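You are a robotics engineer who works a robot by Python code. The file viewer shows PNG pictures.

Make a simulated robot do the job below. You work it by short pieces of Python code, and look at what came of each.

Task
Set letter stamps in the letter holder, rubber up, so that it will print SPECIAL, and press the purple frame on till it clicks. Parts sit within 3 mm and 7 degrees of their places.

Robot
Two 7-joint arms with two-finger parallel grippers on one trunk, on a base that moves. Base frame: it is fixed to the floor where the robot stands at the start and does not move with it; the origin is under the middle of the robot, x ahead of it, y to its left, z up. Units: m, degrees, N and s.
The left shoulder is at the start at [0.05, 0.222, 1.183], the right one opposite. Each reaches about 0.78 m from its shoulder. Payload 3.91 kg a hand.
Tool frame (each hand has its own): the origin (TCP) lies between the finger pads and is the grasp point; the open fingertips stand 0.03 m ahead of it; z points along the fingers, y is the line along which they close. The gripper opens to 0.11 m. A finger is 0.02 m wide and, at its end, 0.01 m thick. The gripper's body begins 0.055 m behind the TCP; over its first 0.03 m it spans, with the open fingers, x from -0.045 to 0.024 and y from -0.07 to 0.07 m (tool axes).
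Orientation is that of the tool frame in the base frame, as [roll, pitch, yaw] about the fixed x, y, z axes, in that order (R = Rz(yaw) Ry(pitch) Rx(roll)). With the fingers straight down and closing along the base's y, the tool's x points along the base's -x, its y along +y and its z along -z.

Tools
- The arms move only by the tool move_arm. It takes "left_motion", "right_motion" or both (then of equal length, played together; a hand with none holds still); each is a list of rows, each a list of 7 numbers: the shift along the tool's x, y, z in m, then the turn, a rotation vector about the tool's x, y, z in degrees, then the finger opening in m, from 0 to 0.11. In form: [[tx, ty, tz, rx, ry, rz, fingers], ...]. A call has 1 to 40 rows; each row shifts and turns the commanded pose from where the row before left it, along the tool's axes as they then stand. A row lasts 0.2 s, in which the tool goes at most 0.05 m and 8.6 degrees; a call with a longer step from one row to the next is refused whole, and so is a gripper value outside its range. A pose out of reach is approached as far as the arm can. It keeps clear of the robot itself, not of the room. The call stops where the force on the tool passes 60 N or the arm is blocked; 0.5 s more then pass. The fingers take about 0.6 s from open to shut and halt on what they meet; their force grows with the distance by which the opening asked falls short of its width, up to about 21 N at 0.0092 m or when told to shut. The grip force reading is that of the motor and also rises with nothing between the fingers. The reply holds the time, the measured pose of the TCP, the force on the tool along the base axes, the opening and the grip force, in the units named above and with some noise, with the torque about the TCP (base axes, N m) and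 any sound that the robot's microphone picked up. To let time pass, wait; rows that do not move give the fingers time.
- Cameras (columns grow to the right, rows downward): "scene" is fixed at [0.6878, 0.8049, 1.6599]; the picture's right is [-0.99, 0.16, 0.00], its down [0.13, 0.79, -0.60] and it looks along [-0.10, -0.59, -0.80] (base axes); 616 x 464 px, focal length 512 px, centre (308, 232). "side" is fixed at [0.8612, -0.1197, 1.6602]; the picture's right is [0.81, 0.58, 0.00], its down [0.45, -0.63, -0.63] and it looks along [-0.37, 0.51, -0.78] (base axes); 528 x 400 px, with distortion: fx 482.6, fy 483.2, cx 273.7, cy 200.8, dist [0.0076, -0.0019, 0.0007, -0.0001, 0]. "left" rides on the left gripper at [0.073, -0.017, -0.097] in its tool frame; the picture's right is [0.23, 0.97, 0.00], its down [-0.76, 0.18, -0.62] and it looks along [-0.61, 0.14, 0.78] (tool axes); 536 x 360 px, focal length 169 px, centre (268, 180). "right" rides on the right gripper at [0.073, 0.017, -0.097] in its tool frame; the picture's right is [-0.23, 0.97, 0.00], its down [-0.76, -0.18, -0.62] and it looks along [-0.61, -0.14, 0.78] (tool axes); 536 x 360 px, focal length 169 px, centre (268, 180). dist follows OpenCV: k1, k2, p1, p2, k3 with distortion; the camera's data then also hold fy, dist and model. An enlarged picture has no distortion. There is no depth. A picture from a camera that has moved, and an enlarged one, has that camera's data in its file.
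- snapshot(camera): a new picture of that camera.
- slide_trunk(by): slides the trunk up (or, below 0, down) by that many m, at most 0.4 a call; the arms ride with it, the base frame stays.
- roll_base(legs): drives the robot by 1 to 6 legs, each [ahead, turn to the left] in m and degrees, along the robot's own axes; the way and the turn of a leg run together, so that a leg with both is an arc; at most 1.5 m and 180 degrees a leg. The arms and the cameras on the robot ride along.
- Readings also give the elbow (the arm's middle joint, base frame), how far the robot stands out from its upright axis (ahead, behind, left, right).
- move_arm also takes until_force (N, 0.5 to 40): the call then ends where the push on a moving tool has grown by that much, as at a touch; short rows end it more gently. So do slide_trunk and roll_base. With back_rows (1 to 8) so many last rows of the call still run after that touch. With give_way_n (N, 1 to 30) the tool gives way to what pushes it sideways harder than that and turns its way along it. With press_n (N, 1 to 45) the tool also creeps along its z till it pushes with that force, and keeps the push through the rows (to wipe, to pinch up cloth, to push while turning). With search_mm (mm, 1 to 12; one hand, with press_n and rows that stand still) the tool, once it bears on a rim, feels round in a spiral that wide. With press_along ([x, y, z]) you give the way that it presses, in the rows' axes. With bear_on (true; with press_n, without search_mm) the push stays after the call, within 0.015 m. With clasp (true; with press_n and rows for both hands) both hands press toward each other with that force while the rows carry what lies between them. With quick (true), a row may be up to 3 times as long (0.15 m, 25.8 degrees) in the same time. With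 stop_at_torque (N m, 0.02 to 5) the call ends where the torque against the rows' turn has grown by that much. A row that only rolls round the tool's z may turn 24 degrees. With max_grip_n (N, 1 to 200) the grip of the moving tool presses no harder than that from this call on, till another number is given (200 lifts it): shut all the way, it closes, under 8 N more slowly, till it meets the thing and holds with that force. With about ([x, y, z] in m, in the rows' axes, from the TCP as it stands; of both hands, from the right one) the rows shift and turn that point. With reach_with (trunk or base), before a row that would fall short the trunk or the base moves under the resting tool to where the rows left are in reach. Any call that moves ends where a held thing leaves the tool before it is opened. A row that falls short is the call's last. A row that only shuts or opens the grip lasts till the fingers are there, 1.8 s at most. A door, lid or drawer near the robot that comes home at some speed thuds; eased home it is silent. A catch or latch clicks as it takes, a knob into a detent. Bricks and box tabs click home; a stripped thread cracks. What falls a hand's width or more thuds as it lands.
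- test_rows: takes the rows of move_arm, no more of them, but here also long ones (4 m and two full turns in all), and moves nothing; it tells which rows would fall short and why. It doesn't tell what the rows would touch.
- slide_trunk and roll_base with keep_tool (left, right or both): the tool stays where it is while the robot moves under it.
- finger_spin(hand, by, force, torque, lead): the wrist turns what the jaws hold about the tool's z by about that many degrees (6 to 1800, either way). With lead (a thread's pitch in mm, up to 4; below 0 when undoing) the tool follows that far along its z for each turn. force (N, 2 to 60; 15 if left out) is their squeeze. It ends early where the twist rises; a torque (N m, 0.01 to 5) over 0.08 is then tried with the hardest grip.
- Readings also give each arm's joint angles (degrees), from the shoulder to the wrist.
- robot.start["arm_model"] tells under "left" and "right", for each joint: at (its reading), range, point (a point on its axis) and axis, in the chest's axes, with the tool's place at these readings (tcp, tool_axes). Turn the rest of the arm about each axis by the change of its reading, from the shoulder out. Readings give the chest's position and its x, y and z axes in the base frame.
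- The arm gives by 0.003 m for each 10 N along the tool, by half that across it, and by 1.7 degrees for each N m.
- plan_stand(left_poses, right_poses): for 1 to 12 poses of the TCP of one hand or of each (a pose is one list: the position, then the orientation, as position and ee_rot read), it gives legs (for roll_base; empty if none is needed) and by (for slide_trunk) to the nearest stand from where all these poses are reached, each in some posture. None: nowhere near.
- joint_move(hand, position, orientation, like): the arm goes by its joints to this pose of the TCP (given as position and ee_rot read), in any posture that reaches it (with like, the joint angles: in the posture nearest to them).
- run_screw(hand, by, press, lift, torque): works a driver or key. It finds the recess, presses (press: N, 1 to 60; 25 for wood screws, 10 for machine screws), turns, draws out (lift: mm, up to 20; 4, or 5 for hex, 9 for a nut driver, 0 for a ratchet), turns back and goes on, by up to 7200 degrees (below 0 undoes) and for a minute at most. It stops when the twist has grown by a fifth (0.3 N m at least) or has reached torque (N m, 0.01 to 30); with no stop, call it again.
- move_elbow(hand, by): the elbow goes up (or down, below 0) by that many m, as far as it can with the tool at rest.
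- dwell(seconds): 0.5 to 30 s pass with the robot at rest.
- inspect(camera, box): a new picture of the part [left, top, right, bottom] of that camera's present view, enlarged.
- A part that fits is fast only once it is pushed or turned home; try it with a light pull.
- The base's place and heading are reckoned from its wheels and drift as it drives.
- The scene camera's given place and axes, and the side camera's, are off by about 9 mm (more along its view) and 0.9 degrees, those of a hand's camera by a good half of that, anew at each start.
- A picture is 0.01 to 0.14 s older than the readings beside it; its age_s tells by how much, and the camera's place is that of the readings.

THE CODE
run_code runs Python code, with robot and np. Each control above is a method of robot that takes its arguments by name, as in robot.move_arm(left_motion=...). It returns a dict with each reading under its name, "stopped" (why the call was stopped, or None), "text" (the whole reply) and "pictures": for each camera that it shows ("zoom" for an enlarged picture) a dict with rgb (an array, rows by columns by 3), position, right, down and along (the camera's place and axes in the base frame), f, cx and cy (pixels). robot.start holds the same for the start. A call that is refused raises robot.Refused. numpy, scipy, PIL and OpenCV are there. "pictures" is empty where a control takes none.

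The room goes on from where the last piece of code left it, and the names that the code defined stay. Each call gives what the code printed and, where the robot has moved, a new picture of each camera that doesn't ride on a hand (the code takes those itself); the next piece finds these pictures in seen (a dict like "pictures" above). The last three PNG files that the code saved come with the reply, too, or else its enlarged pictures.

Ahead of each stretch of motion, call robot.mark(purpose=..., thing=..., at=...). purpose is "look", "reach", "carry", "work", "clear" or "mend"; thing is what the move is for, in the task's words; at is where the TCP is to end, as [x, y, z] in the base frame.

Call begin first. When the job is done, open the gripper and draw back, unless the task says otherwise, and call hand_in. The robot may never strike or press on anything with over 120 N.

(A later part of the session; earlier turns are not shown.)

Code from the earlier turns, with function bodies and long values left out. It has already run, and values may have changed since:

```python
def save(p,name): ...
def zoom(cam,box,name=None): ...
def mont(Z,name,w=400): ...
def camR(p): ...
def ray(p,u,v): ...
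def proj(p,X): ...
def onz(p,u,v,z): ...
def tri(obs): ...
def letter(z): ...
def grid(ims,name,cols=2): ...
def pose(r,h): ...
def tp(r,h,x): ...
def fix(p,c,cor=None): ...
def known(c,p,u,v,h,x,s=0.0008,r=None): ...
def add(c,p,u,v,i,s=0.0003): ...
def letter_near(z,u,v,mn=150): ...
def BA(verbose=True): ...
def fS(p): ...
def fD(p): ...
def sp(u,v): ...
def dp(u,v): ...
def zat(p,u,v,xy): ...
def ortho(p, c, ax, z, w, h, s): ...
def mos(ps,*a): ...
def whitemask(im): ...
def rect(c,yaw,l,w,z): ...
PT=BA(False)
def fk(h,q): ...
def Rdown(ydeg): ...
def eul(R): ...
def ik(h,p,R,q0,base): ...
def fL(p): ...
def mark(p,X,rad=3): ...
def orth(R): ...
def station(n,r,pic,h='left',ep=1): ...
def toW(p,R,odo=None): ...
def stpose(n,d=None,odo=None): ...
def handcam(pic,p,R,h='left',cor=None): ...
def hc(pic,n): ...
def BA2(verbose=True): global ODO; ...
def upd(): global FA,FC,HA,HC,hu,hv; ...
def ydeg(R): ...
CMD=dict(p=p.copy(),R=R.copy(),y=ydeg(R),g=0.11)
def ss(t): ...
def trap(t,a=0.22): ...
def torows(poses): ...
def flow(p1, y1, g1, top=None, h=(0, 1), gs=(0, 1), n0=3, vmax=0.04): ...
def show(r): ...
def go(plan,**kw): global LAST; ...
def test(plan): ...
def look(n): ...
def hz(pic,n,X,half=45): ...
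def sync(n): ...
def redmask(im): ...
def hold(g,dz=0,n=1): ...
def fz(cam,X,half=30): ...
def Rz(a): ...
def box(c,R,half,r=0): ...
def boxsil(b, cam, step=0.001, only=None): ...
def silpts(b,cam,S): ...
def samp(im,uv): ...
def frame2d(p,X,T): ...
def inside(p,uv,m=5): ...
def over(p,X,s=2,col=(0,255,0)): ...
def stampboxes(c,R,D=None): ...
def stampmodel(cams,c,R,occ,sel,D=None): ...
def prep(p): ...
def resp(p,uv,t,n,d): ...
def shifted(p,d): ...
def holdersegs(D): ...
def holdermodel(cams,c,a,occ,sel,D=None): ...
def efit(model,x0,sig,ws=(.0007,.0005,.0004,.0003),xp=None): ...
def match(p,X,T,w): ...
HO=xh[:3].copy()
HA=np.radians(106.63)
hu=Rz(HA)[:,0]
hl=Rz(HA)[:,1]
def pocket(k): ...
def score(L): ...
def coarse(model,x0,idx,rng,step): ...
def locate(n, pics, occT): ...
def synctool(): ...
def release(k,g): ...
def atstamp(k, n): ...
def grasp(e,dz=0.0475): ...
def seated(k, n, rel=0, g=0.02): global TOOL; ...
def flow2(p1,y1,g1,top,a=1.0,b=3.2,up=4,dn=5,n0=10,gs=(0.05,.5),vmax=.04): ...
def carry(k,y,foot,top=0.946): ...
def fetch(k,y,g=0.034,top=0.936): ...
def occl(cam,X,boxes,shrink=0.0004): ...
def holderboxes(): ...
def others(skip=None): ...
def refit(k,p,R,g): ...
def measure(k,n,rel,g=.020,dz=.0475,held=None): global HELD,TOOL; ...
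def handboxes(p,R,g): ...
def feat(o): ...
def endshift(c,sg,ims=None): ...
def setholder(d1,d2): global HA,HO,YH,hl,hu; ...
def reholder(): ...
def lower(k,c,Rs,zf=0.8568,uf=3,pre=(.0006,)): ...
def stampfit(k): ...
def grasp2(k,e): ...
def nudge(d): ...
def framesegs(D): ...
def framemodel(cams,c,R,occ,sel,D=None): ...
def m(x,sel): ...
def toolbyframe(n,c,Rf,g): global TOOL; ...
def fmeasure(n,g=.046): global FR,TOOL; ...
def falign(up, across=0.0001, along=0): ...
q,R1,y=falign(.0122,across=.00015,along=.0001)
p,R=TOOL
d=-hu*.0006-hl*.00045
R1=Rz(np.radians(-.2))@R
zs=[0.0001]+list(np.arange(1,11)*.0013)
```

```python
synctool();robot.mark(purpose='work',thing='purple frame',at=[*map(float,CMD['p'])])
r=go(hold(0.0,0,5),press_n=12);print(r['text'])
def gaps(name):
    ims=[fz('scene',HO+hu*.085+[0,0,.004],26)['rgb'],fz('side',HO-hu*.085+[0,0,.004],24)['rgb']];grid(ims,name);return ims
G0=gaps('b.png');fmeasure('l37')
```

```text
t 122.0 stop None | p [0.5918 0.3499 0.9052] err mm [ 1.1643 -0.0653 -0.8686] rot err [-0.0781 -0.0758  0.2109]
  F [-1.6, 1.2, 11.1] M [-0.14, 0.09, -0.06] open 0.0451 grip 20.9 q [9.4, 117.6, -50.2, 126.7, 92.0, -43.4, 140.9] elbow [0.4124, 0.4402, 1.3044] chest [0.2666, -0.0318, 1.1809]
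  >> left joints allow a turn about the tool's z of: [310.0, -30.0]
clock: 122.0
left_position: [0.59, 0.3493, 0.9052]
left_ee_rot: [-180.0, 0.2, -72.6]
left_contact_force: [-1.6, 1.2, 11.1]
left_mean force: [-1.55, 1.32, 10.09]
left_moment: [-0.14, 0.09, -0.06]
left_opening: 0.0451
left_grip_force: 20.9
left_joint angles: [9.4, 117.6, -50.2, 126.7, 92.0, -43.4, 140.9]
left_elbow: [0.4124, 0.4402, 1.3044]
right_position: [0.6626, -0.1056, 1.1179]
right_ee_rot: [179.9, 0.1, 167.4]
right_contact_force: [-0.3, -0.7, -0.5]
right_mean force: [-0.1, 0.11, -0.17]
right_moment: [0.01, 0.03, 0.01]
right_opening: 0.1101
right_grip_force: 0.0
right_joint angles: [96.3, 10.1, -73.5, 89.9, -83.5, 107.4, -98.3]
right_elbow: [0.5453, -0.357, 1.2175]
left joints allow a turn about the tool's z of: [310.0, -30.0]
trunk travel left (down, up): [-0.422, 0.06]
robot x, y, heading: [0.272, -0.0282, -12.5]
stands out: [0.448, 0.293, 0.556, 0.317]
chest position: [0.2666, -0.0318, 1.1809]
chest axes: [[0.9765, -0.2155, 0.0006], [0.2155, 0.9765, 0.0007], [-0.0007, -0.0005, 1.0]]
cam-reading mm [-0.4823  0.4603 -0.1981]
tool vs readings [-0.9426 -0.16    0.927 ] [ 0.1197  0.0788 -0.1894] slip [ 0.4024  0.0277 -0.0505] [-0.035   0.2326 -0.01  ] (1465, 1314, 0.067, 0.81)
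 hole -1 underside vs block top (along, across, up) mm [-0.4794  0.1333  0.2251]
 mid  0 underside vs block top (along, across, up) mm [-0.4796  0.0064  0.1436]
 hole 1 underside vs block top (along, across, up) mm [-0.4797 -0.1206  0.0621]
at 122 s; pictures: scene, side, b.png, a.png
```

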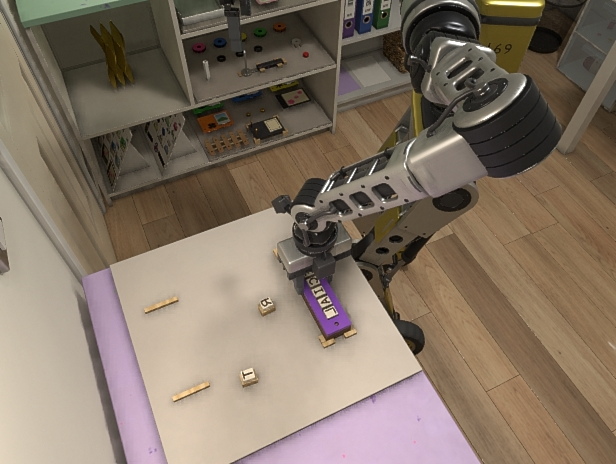

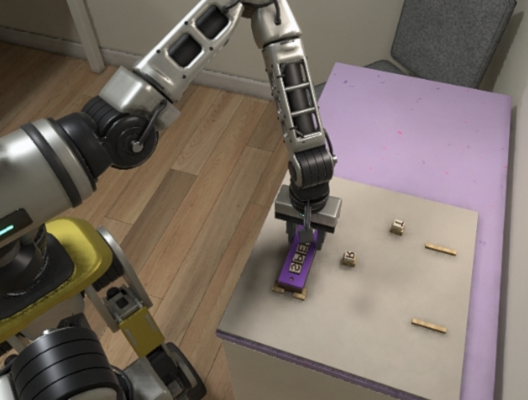

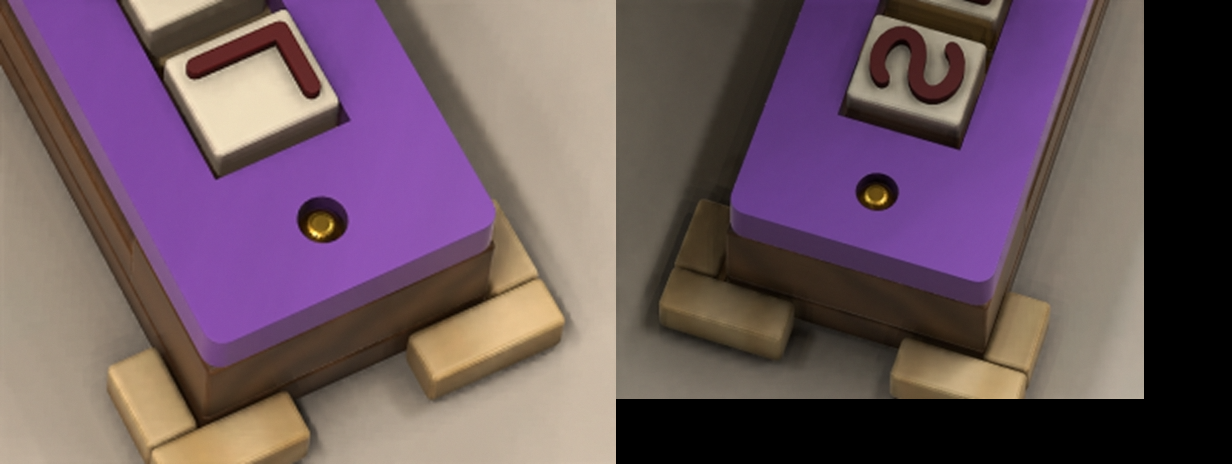

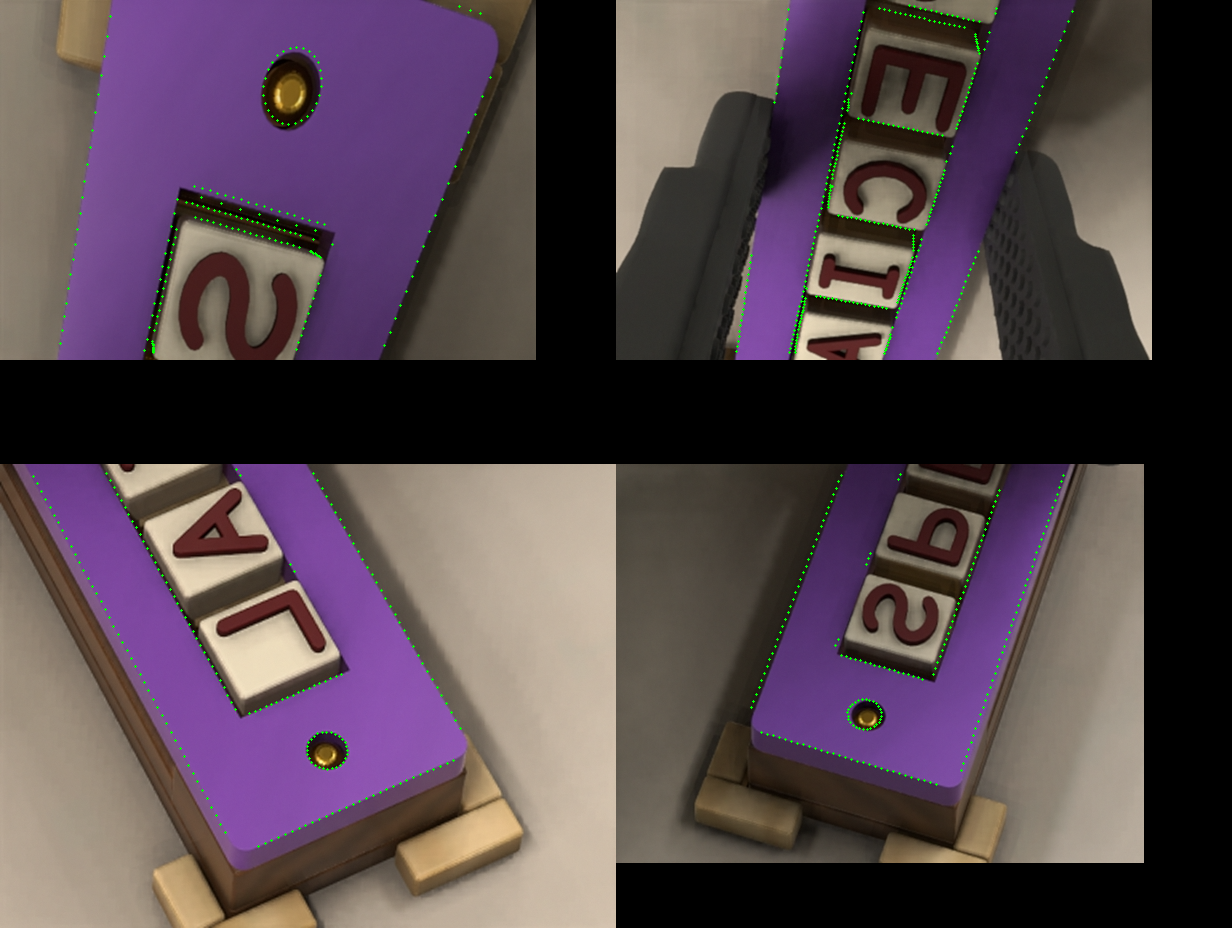

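```python
synctool();p,R=TOOL
r=go(([(p+[0,0,z],R,0.) for z in(.0015,.003,.004,.005,.005,.005)],CMD['y']));print(r.get('left_mean force'),r['left_position'])
G1=gaps('b.png');grid(G0+G1,'b.png')
```

```text
t 123.2 stop None | p [0.5918 0.3499 0.9052] err mm [ 1.1823 -0.0716 -5.828 ] rot err [-0.1008 -0.0707  0.2085]
  F [-0.3, 0.6, 0.6] M [-0.08, 0.03, 0.0] open 0.0451 grip 21.0 q [9.5, 117.7, -50.3, 126.9, 92.0, -43.4, 141.1] elbow [0.4124, 0.4402, 1.3044] chest [0.2661, -0.0316, 1.1799]
  >> left joints allow a turn about the tool's z of: [310.0, -30.0]
[0.09, 0.6, -0.51] [0.59, 0.3493, 0.9052]
at 123 s; pictures: scene, side, b.png
```

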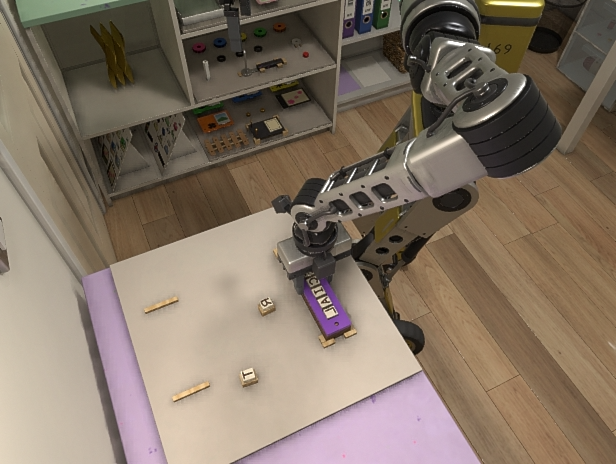

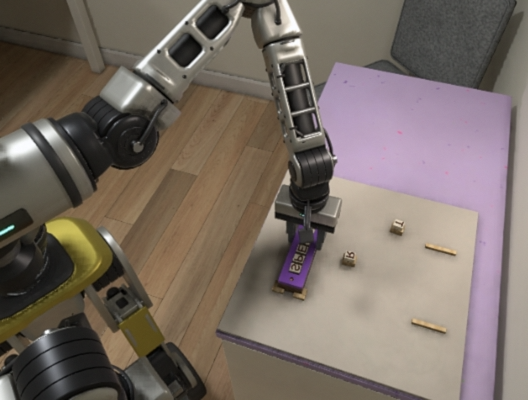

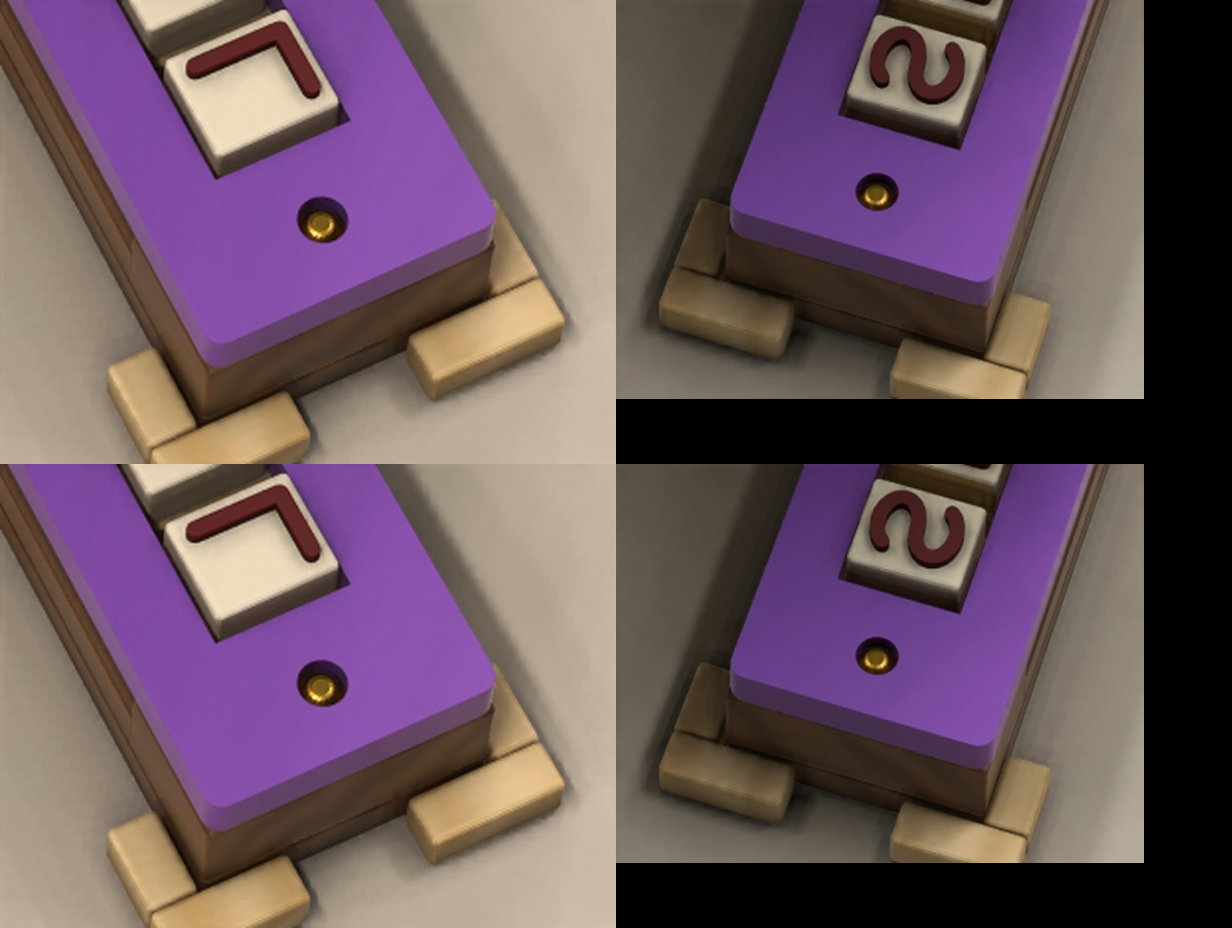

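```python
synctool();p,R=TOOL
r=go(([(p+[0,0,z],R,0.) for z in(.0015,.003,.003,.003,.003)],CMD['y']));print(r.get('left_mean force'),r['left_position'])
G1=gaps('b.png');grid(G0+G1,'b.png')
```

```text
t 124.3 stop None | p [0.5909 0.3493 0.91  ] err mm [ 0.2787 -0.6661  0.972 ] rot err [ 0.0242 -0.1372  0.3079]
  F [0.2, -0.2, -1.5] M [0.04, -0.01, -0.01] open 0.0451 grip 20.6 q [9.8, 118.3, -50.2, 127.2, 92.5, -43.6, 140.8] elbow [0.41, 0.4393, 1.3081] chest [0.2661, -0.0315, 1.1799]
  >> left joints allow a turn about the tool's z of: [310.0, -30.0]
[0.03, 0.11, -2.06] [0.5891, 0.3487, 0.91]
at 124 s; pictures: scene, side, b.png
```

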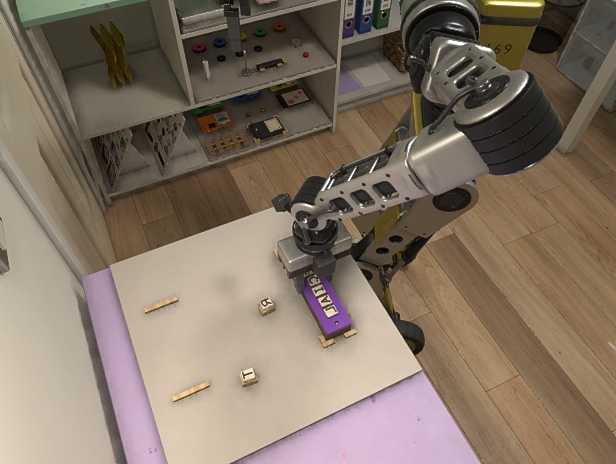

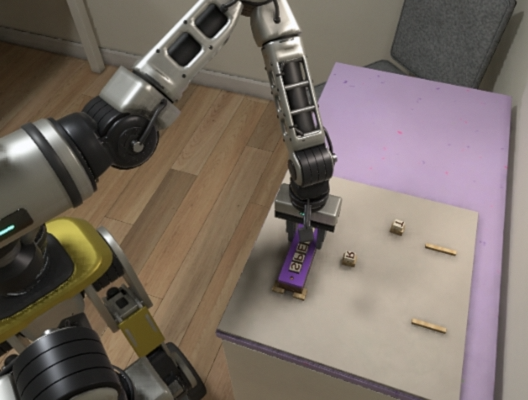

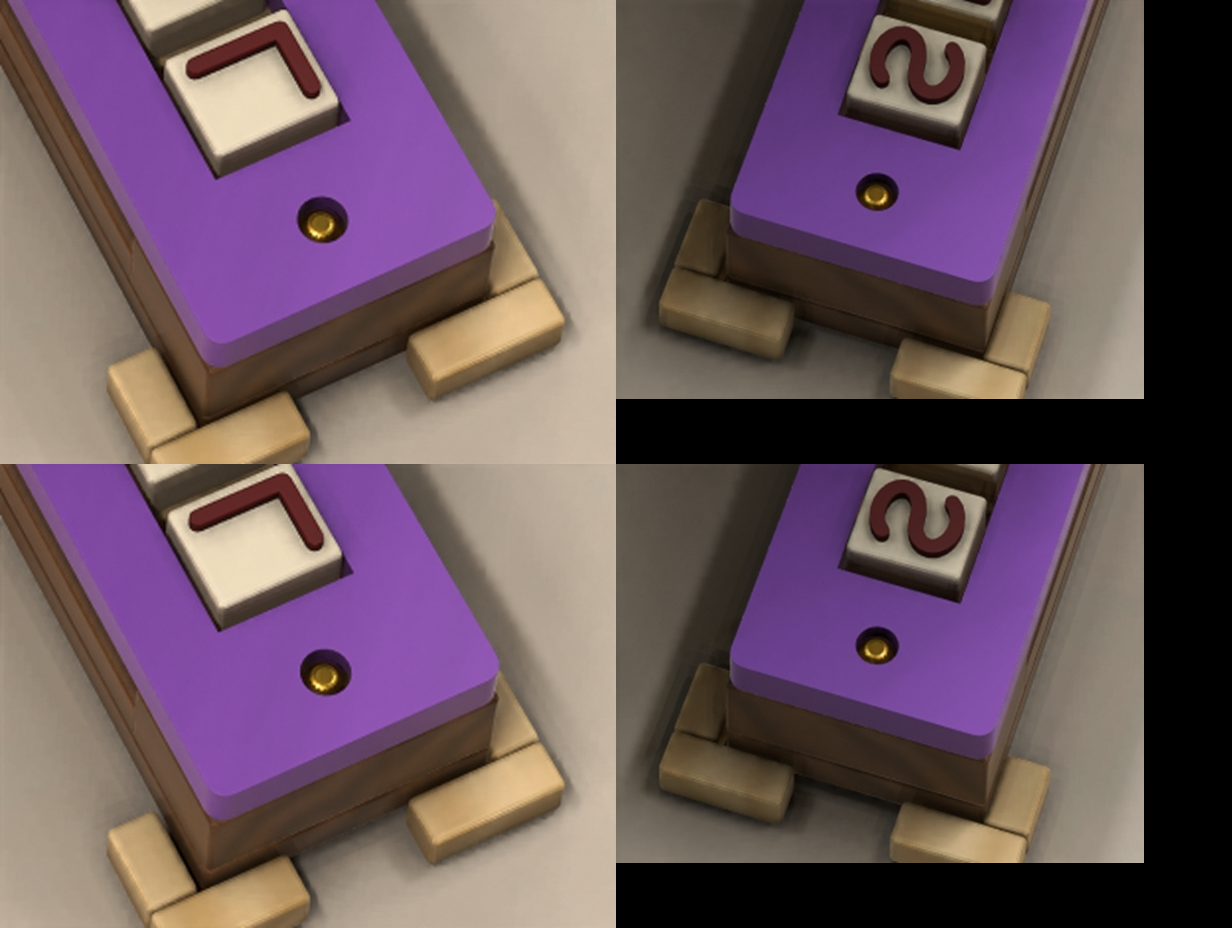

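```python
p,R=CMD['p'],CMD['R']
r=go(([(p-[0,0,z],R,0.) for z in(.0013,.0026,.0036,.0046,.0056)],CMD['y']),until_force=4);print(r['left_position'])
G1=gaps('b.png');grid(G0+G1,'b.png')
```

```text
t 125.5 stop None | p [0.5919 0.3505 0.9068] err mm [1.286  0.5278 3.372 ] rot err [-0.1008 -0.0707  0.2085]
  F [-0.4, -0.7, 2.1] M [-0.06, 0.04, -0.03] open 0.0451 grip 21.8 q [9.5, 117.7, -50.3, 126.8, 92.0, -43.4, 140.9] elbow [0.413, 0.4437, 1.307] chest [0.2659, -0.0317, 1.18]
  >> left joints allow a turn about the tool's z of: [310.0, -30.0]
[0.5901, 0.3499, 0.9068]
at 126 s; pictures: scene, side, b.png
```

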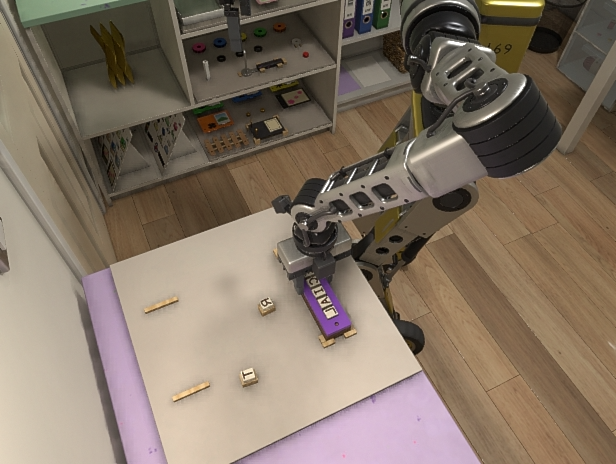

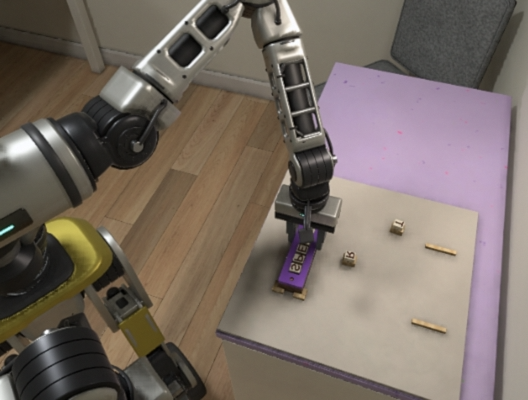

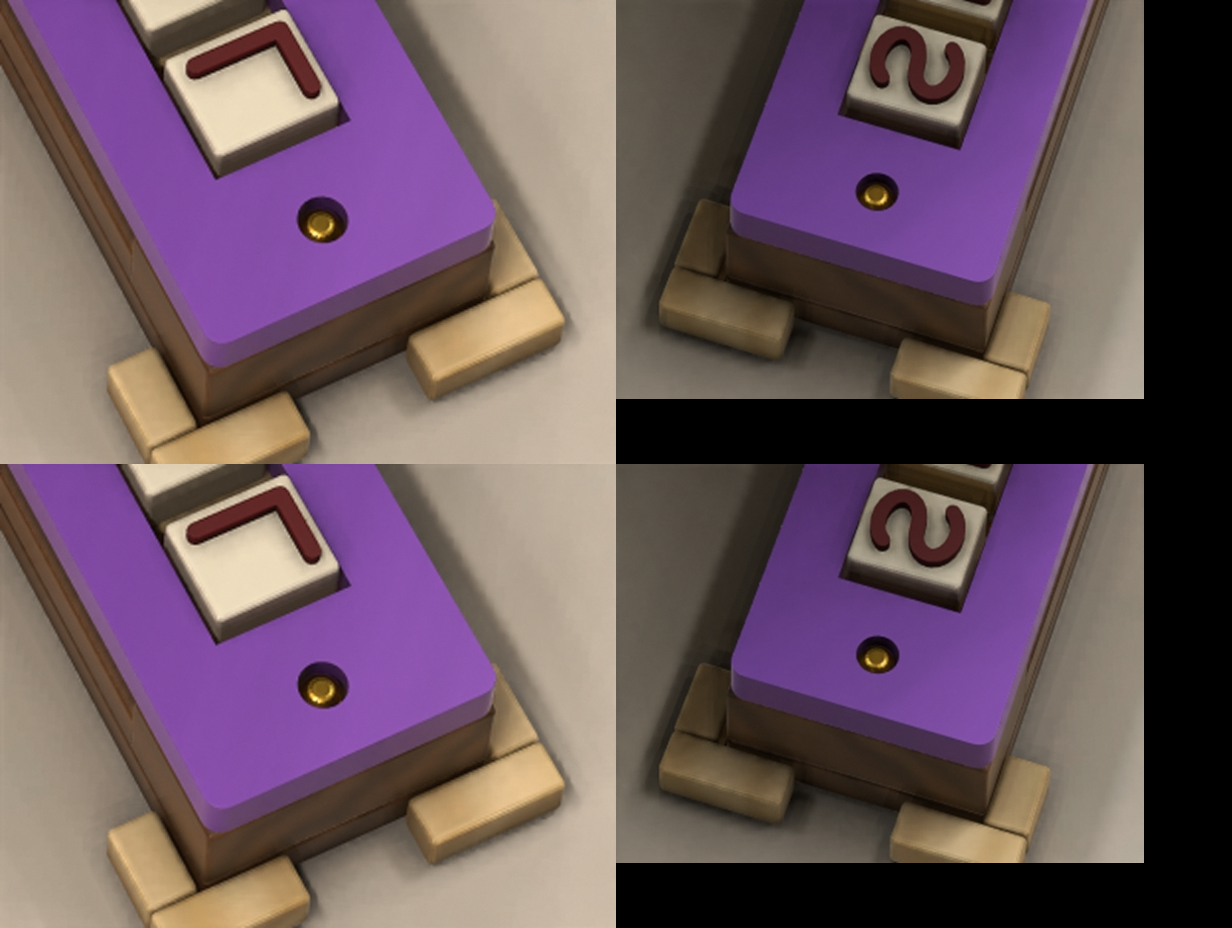

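```python
p,R=CMD['p'],CMD['R'];end=np.array([0.535,0.365,1.03])
ps=[(p+[0,0,.001],R,.062),(p+[0,0,.002],R,.066),(p+[0,0,.012],R,.072)]
for i,(s,z) in enumerate(((0,.035),(.15,.065),(.45,.094),(.8,.116),(1,end[2]-p[2]))): ps.append((np.r_[(p+(end-p)*s)[:2],p[2]+z],R,min(.11,.08+.01*i)))
t=test((ps,CMD['y']))
if 'every row' in t['text']:
    robot.mark(purpose='clear',thing='purple frame',at=end.tolist());r=go((ps,CMD['y']))
    a=mos([fS(fz('scene',HO+hu*s+[0,0,.015],40)) for s in(-.07,0,.07)],HO,HA+np.pi,0.885,0.24,0.07,5000)
    b=mos([fD(fz('side',HO+hu*s+[0,0,.015],36)) for s in(-.07,0,.07)],HO,HA+np.pi,0.885,0.24,0.07,5000)
    grid([a,b,a[:,::-1]],'a.png',1)
    for k in 'RT':
        z=fS(fz('scene',PT[k]));print(k,'moved mm',(onz(z,*letter_near(z,308,232),PT[k][2])-PT[k])*1000)
```

```text
8 rows: every row is in reach
t 127.8 stop None | p [0.5332 0.3642 1.0282] err mm [-1.8288 -0.7874 -1.8   ] rot err [-0.0425 -0.2621  0.2076]
  F [0.2, 0.2, 0.4] M [0.03, -0.01, 0.0] open 0.1099 grip 0.1 q [38.8, 140.4, -58.9, 136.1, 113.1, -59.7, 120.1] elbow [0.2826, 0.4021, 1.3588] chest [0.2661, -0.0317, 1.1802]
  >> left joints allow a turn about the tool's z of: [300.0, -60.0]
R moved mm [-0.0572  0.0285  0.    ]
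T moved mm [-0.0376  0.0063  0.    ]
at 128 s; pictures: scene, side, a.png
```

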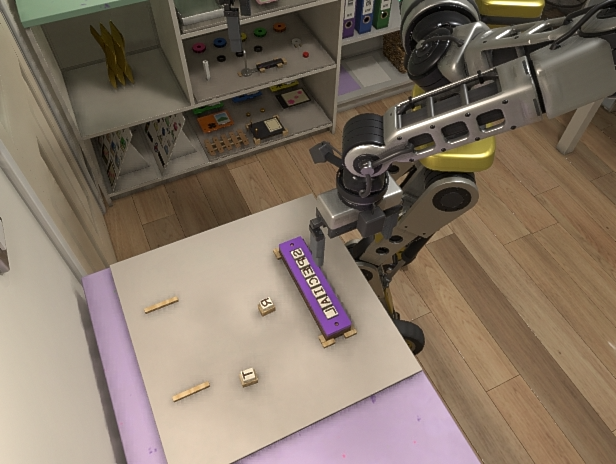

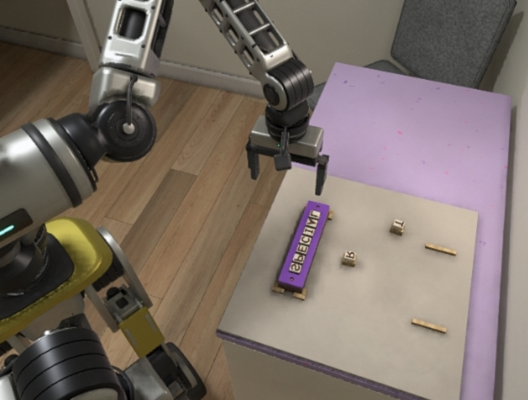

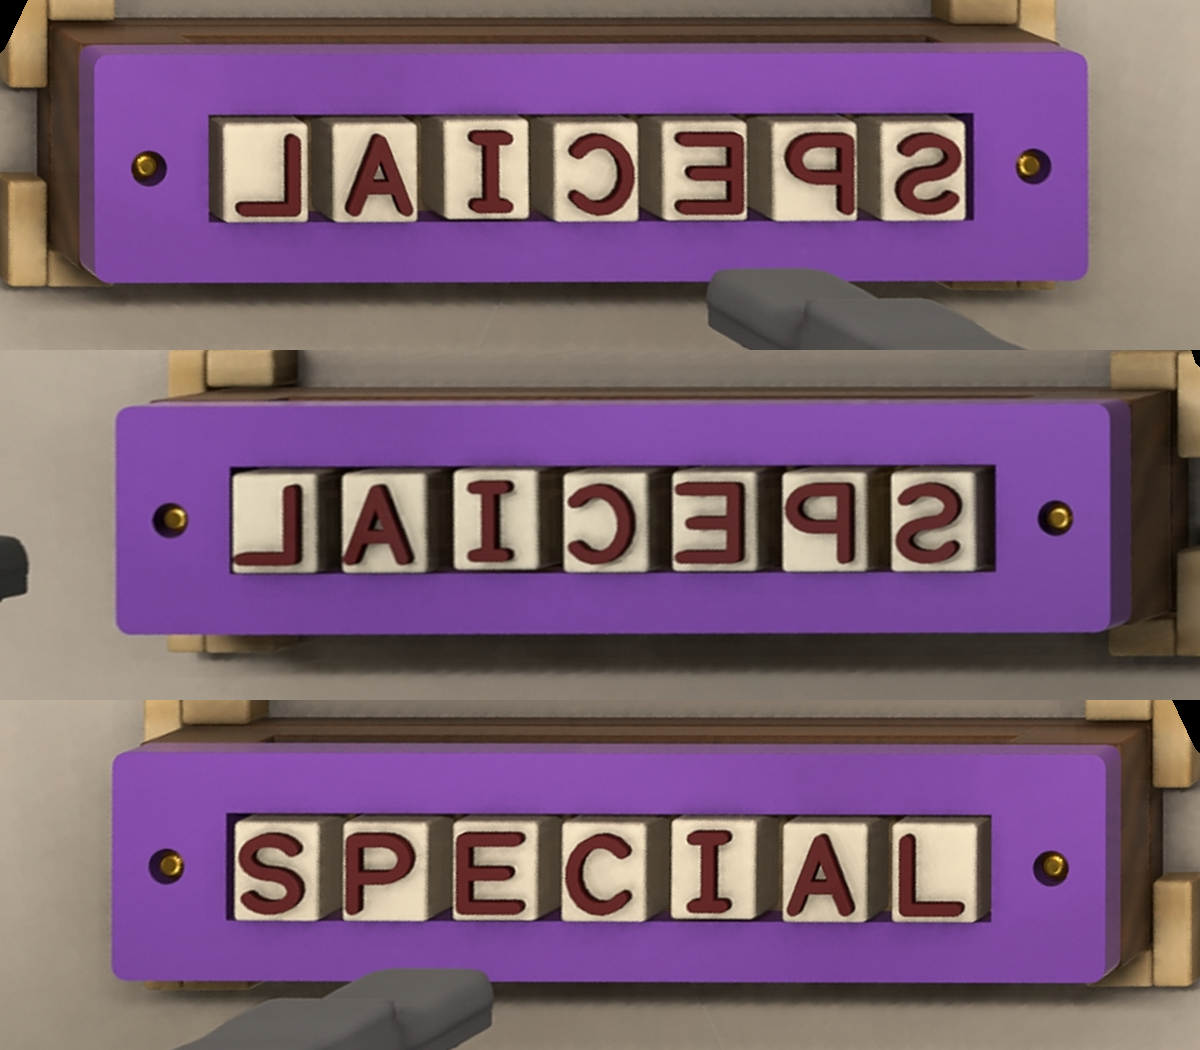

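Request:
hand_in()

```text
Handed in.
```

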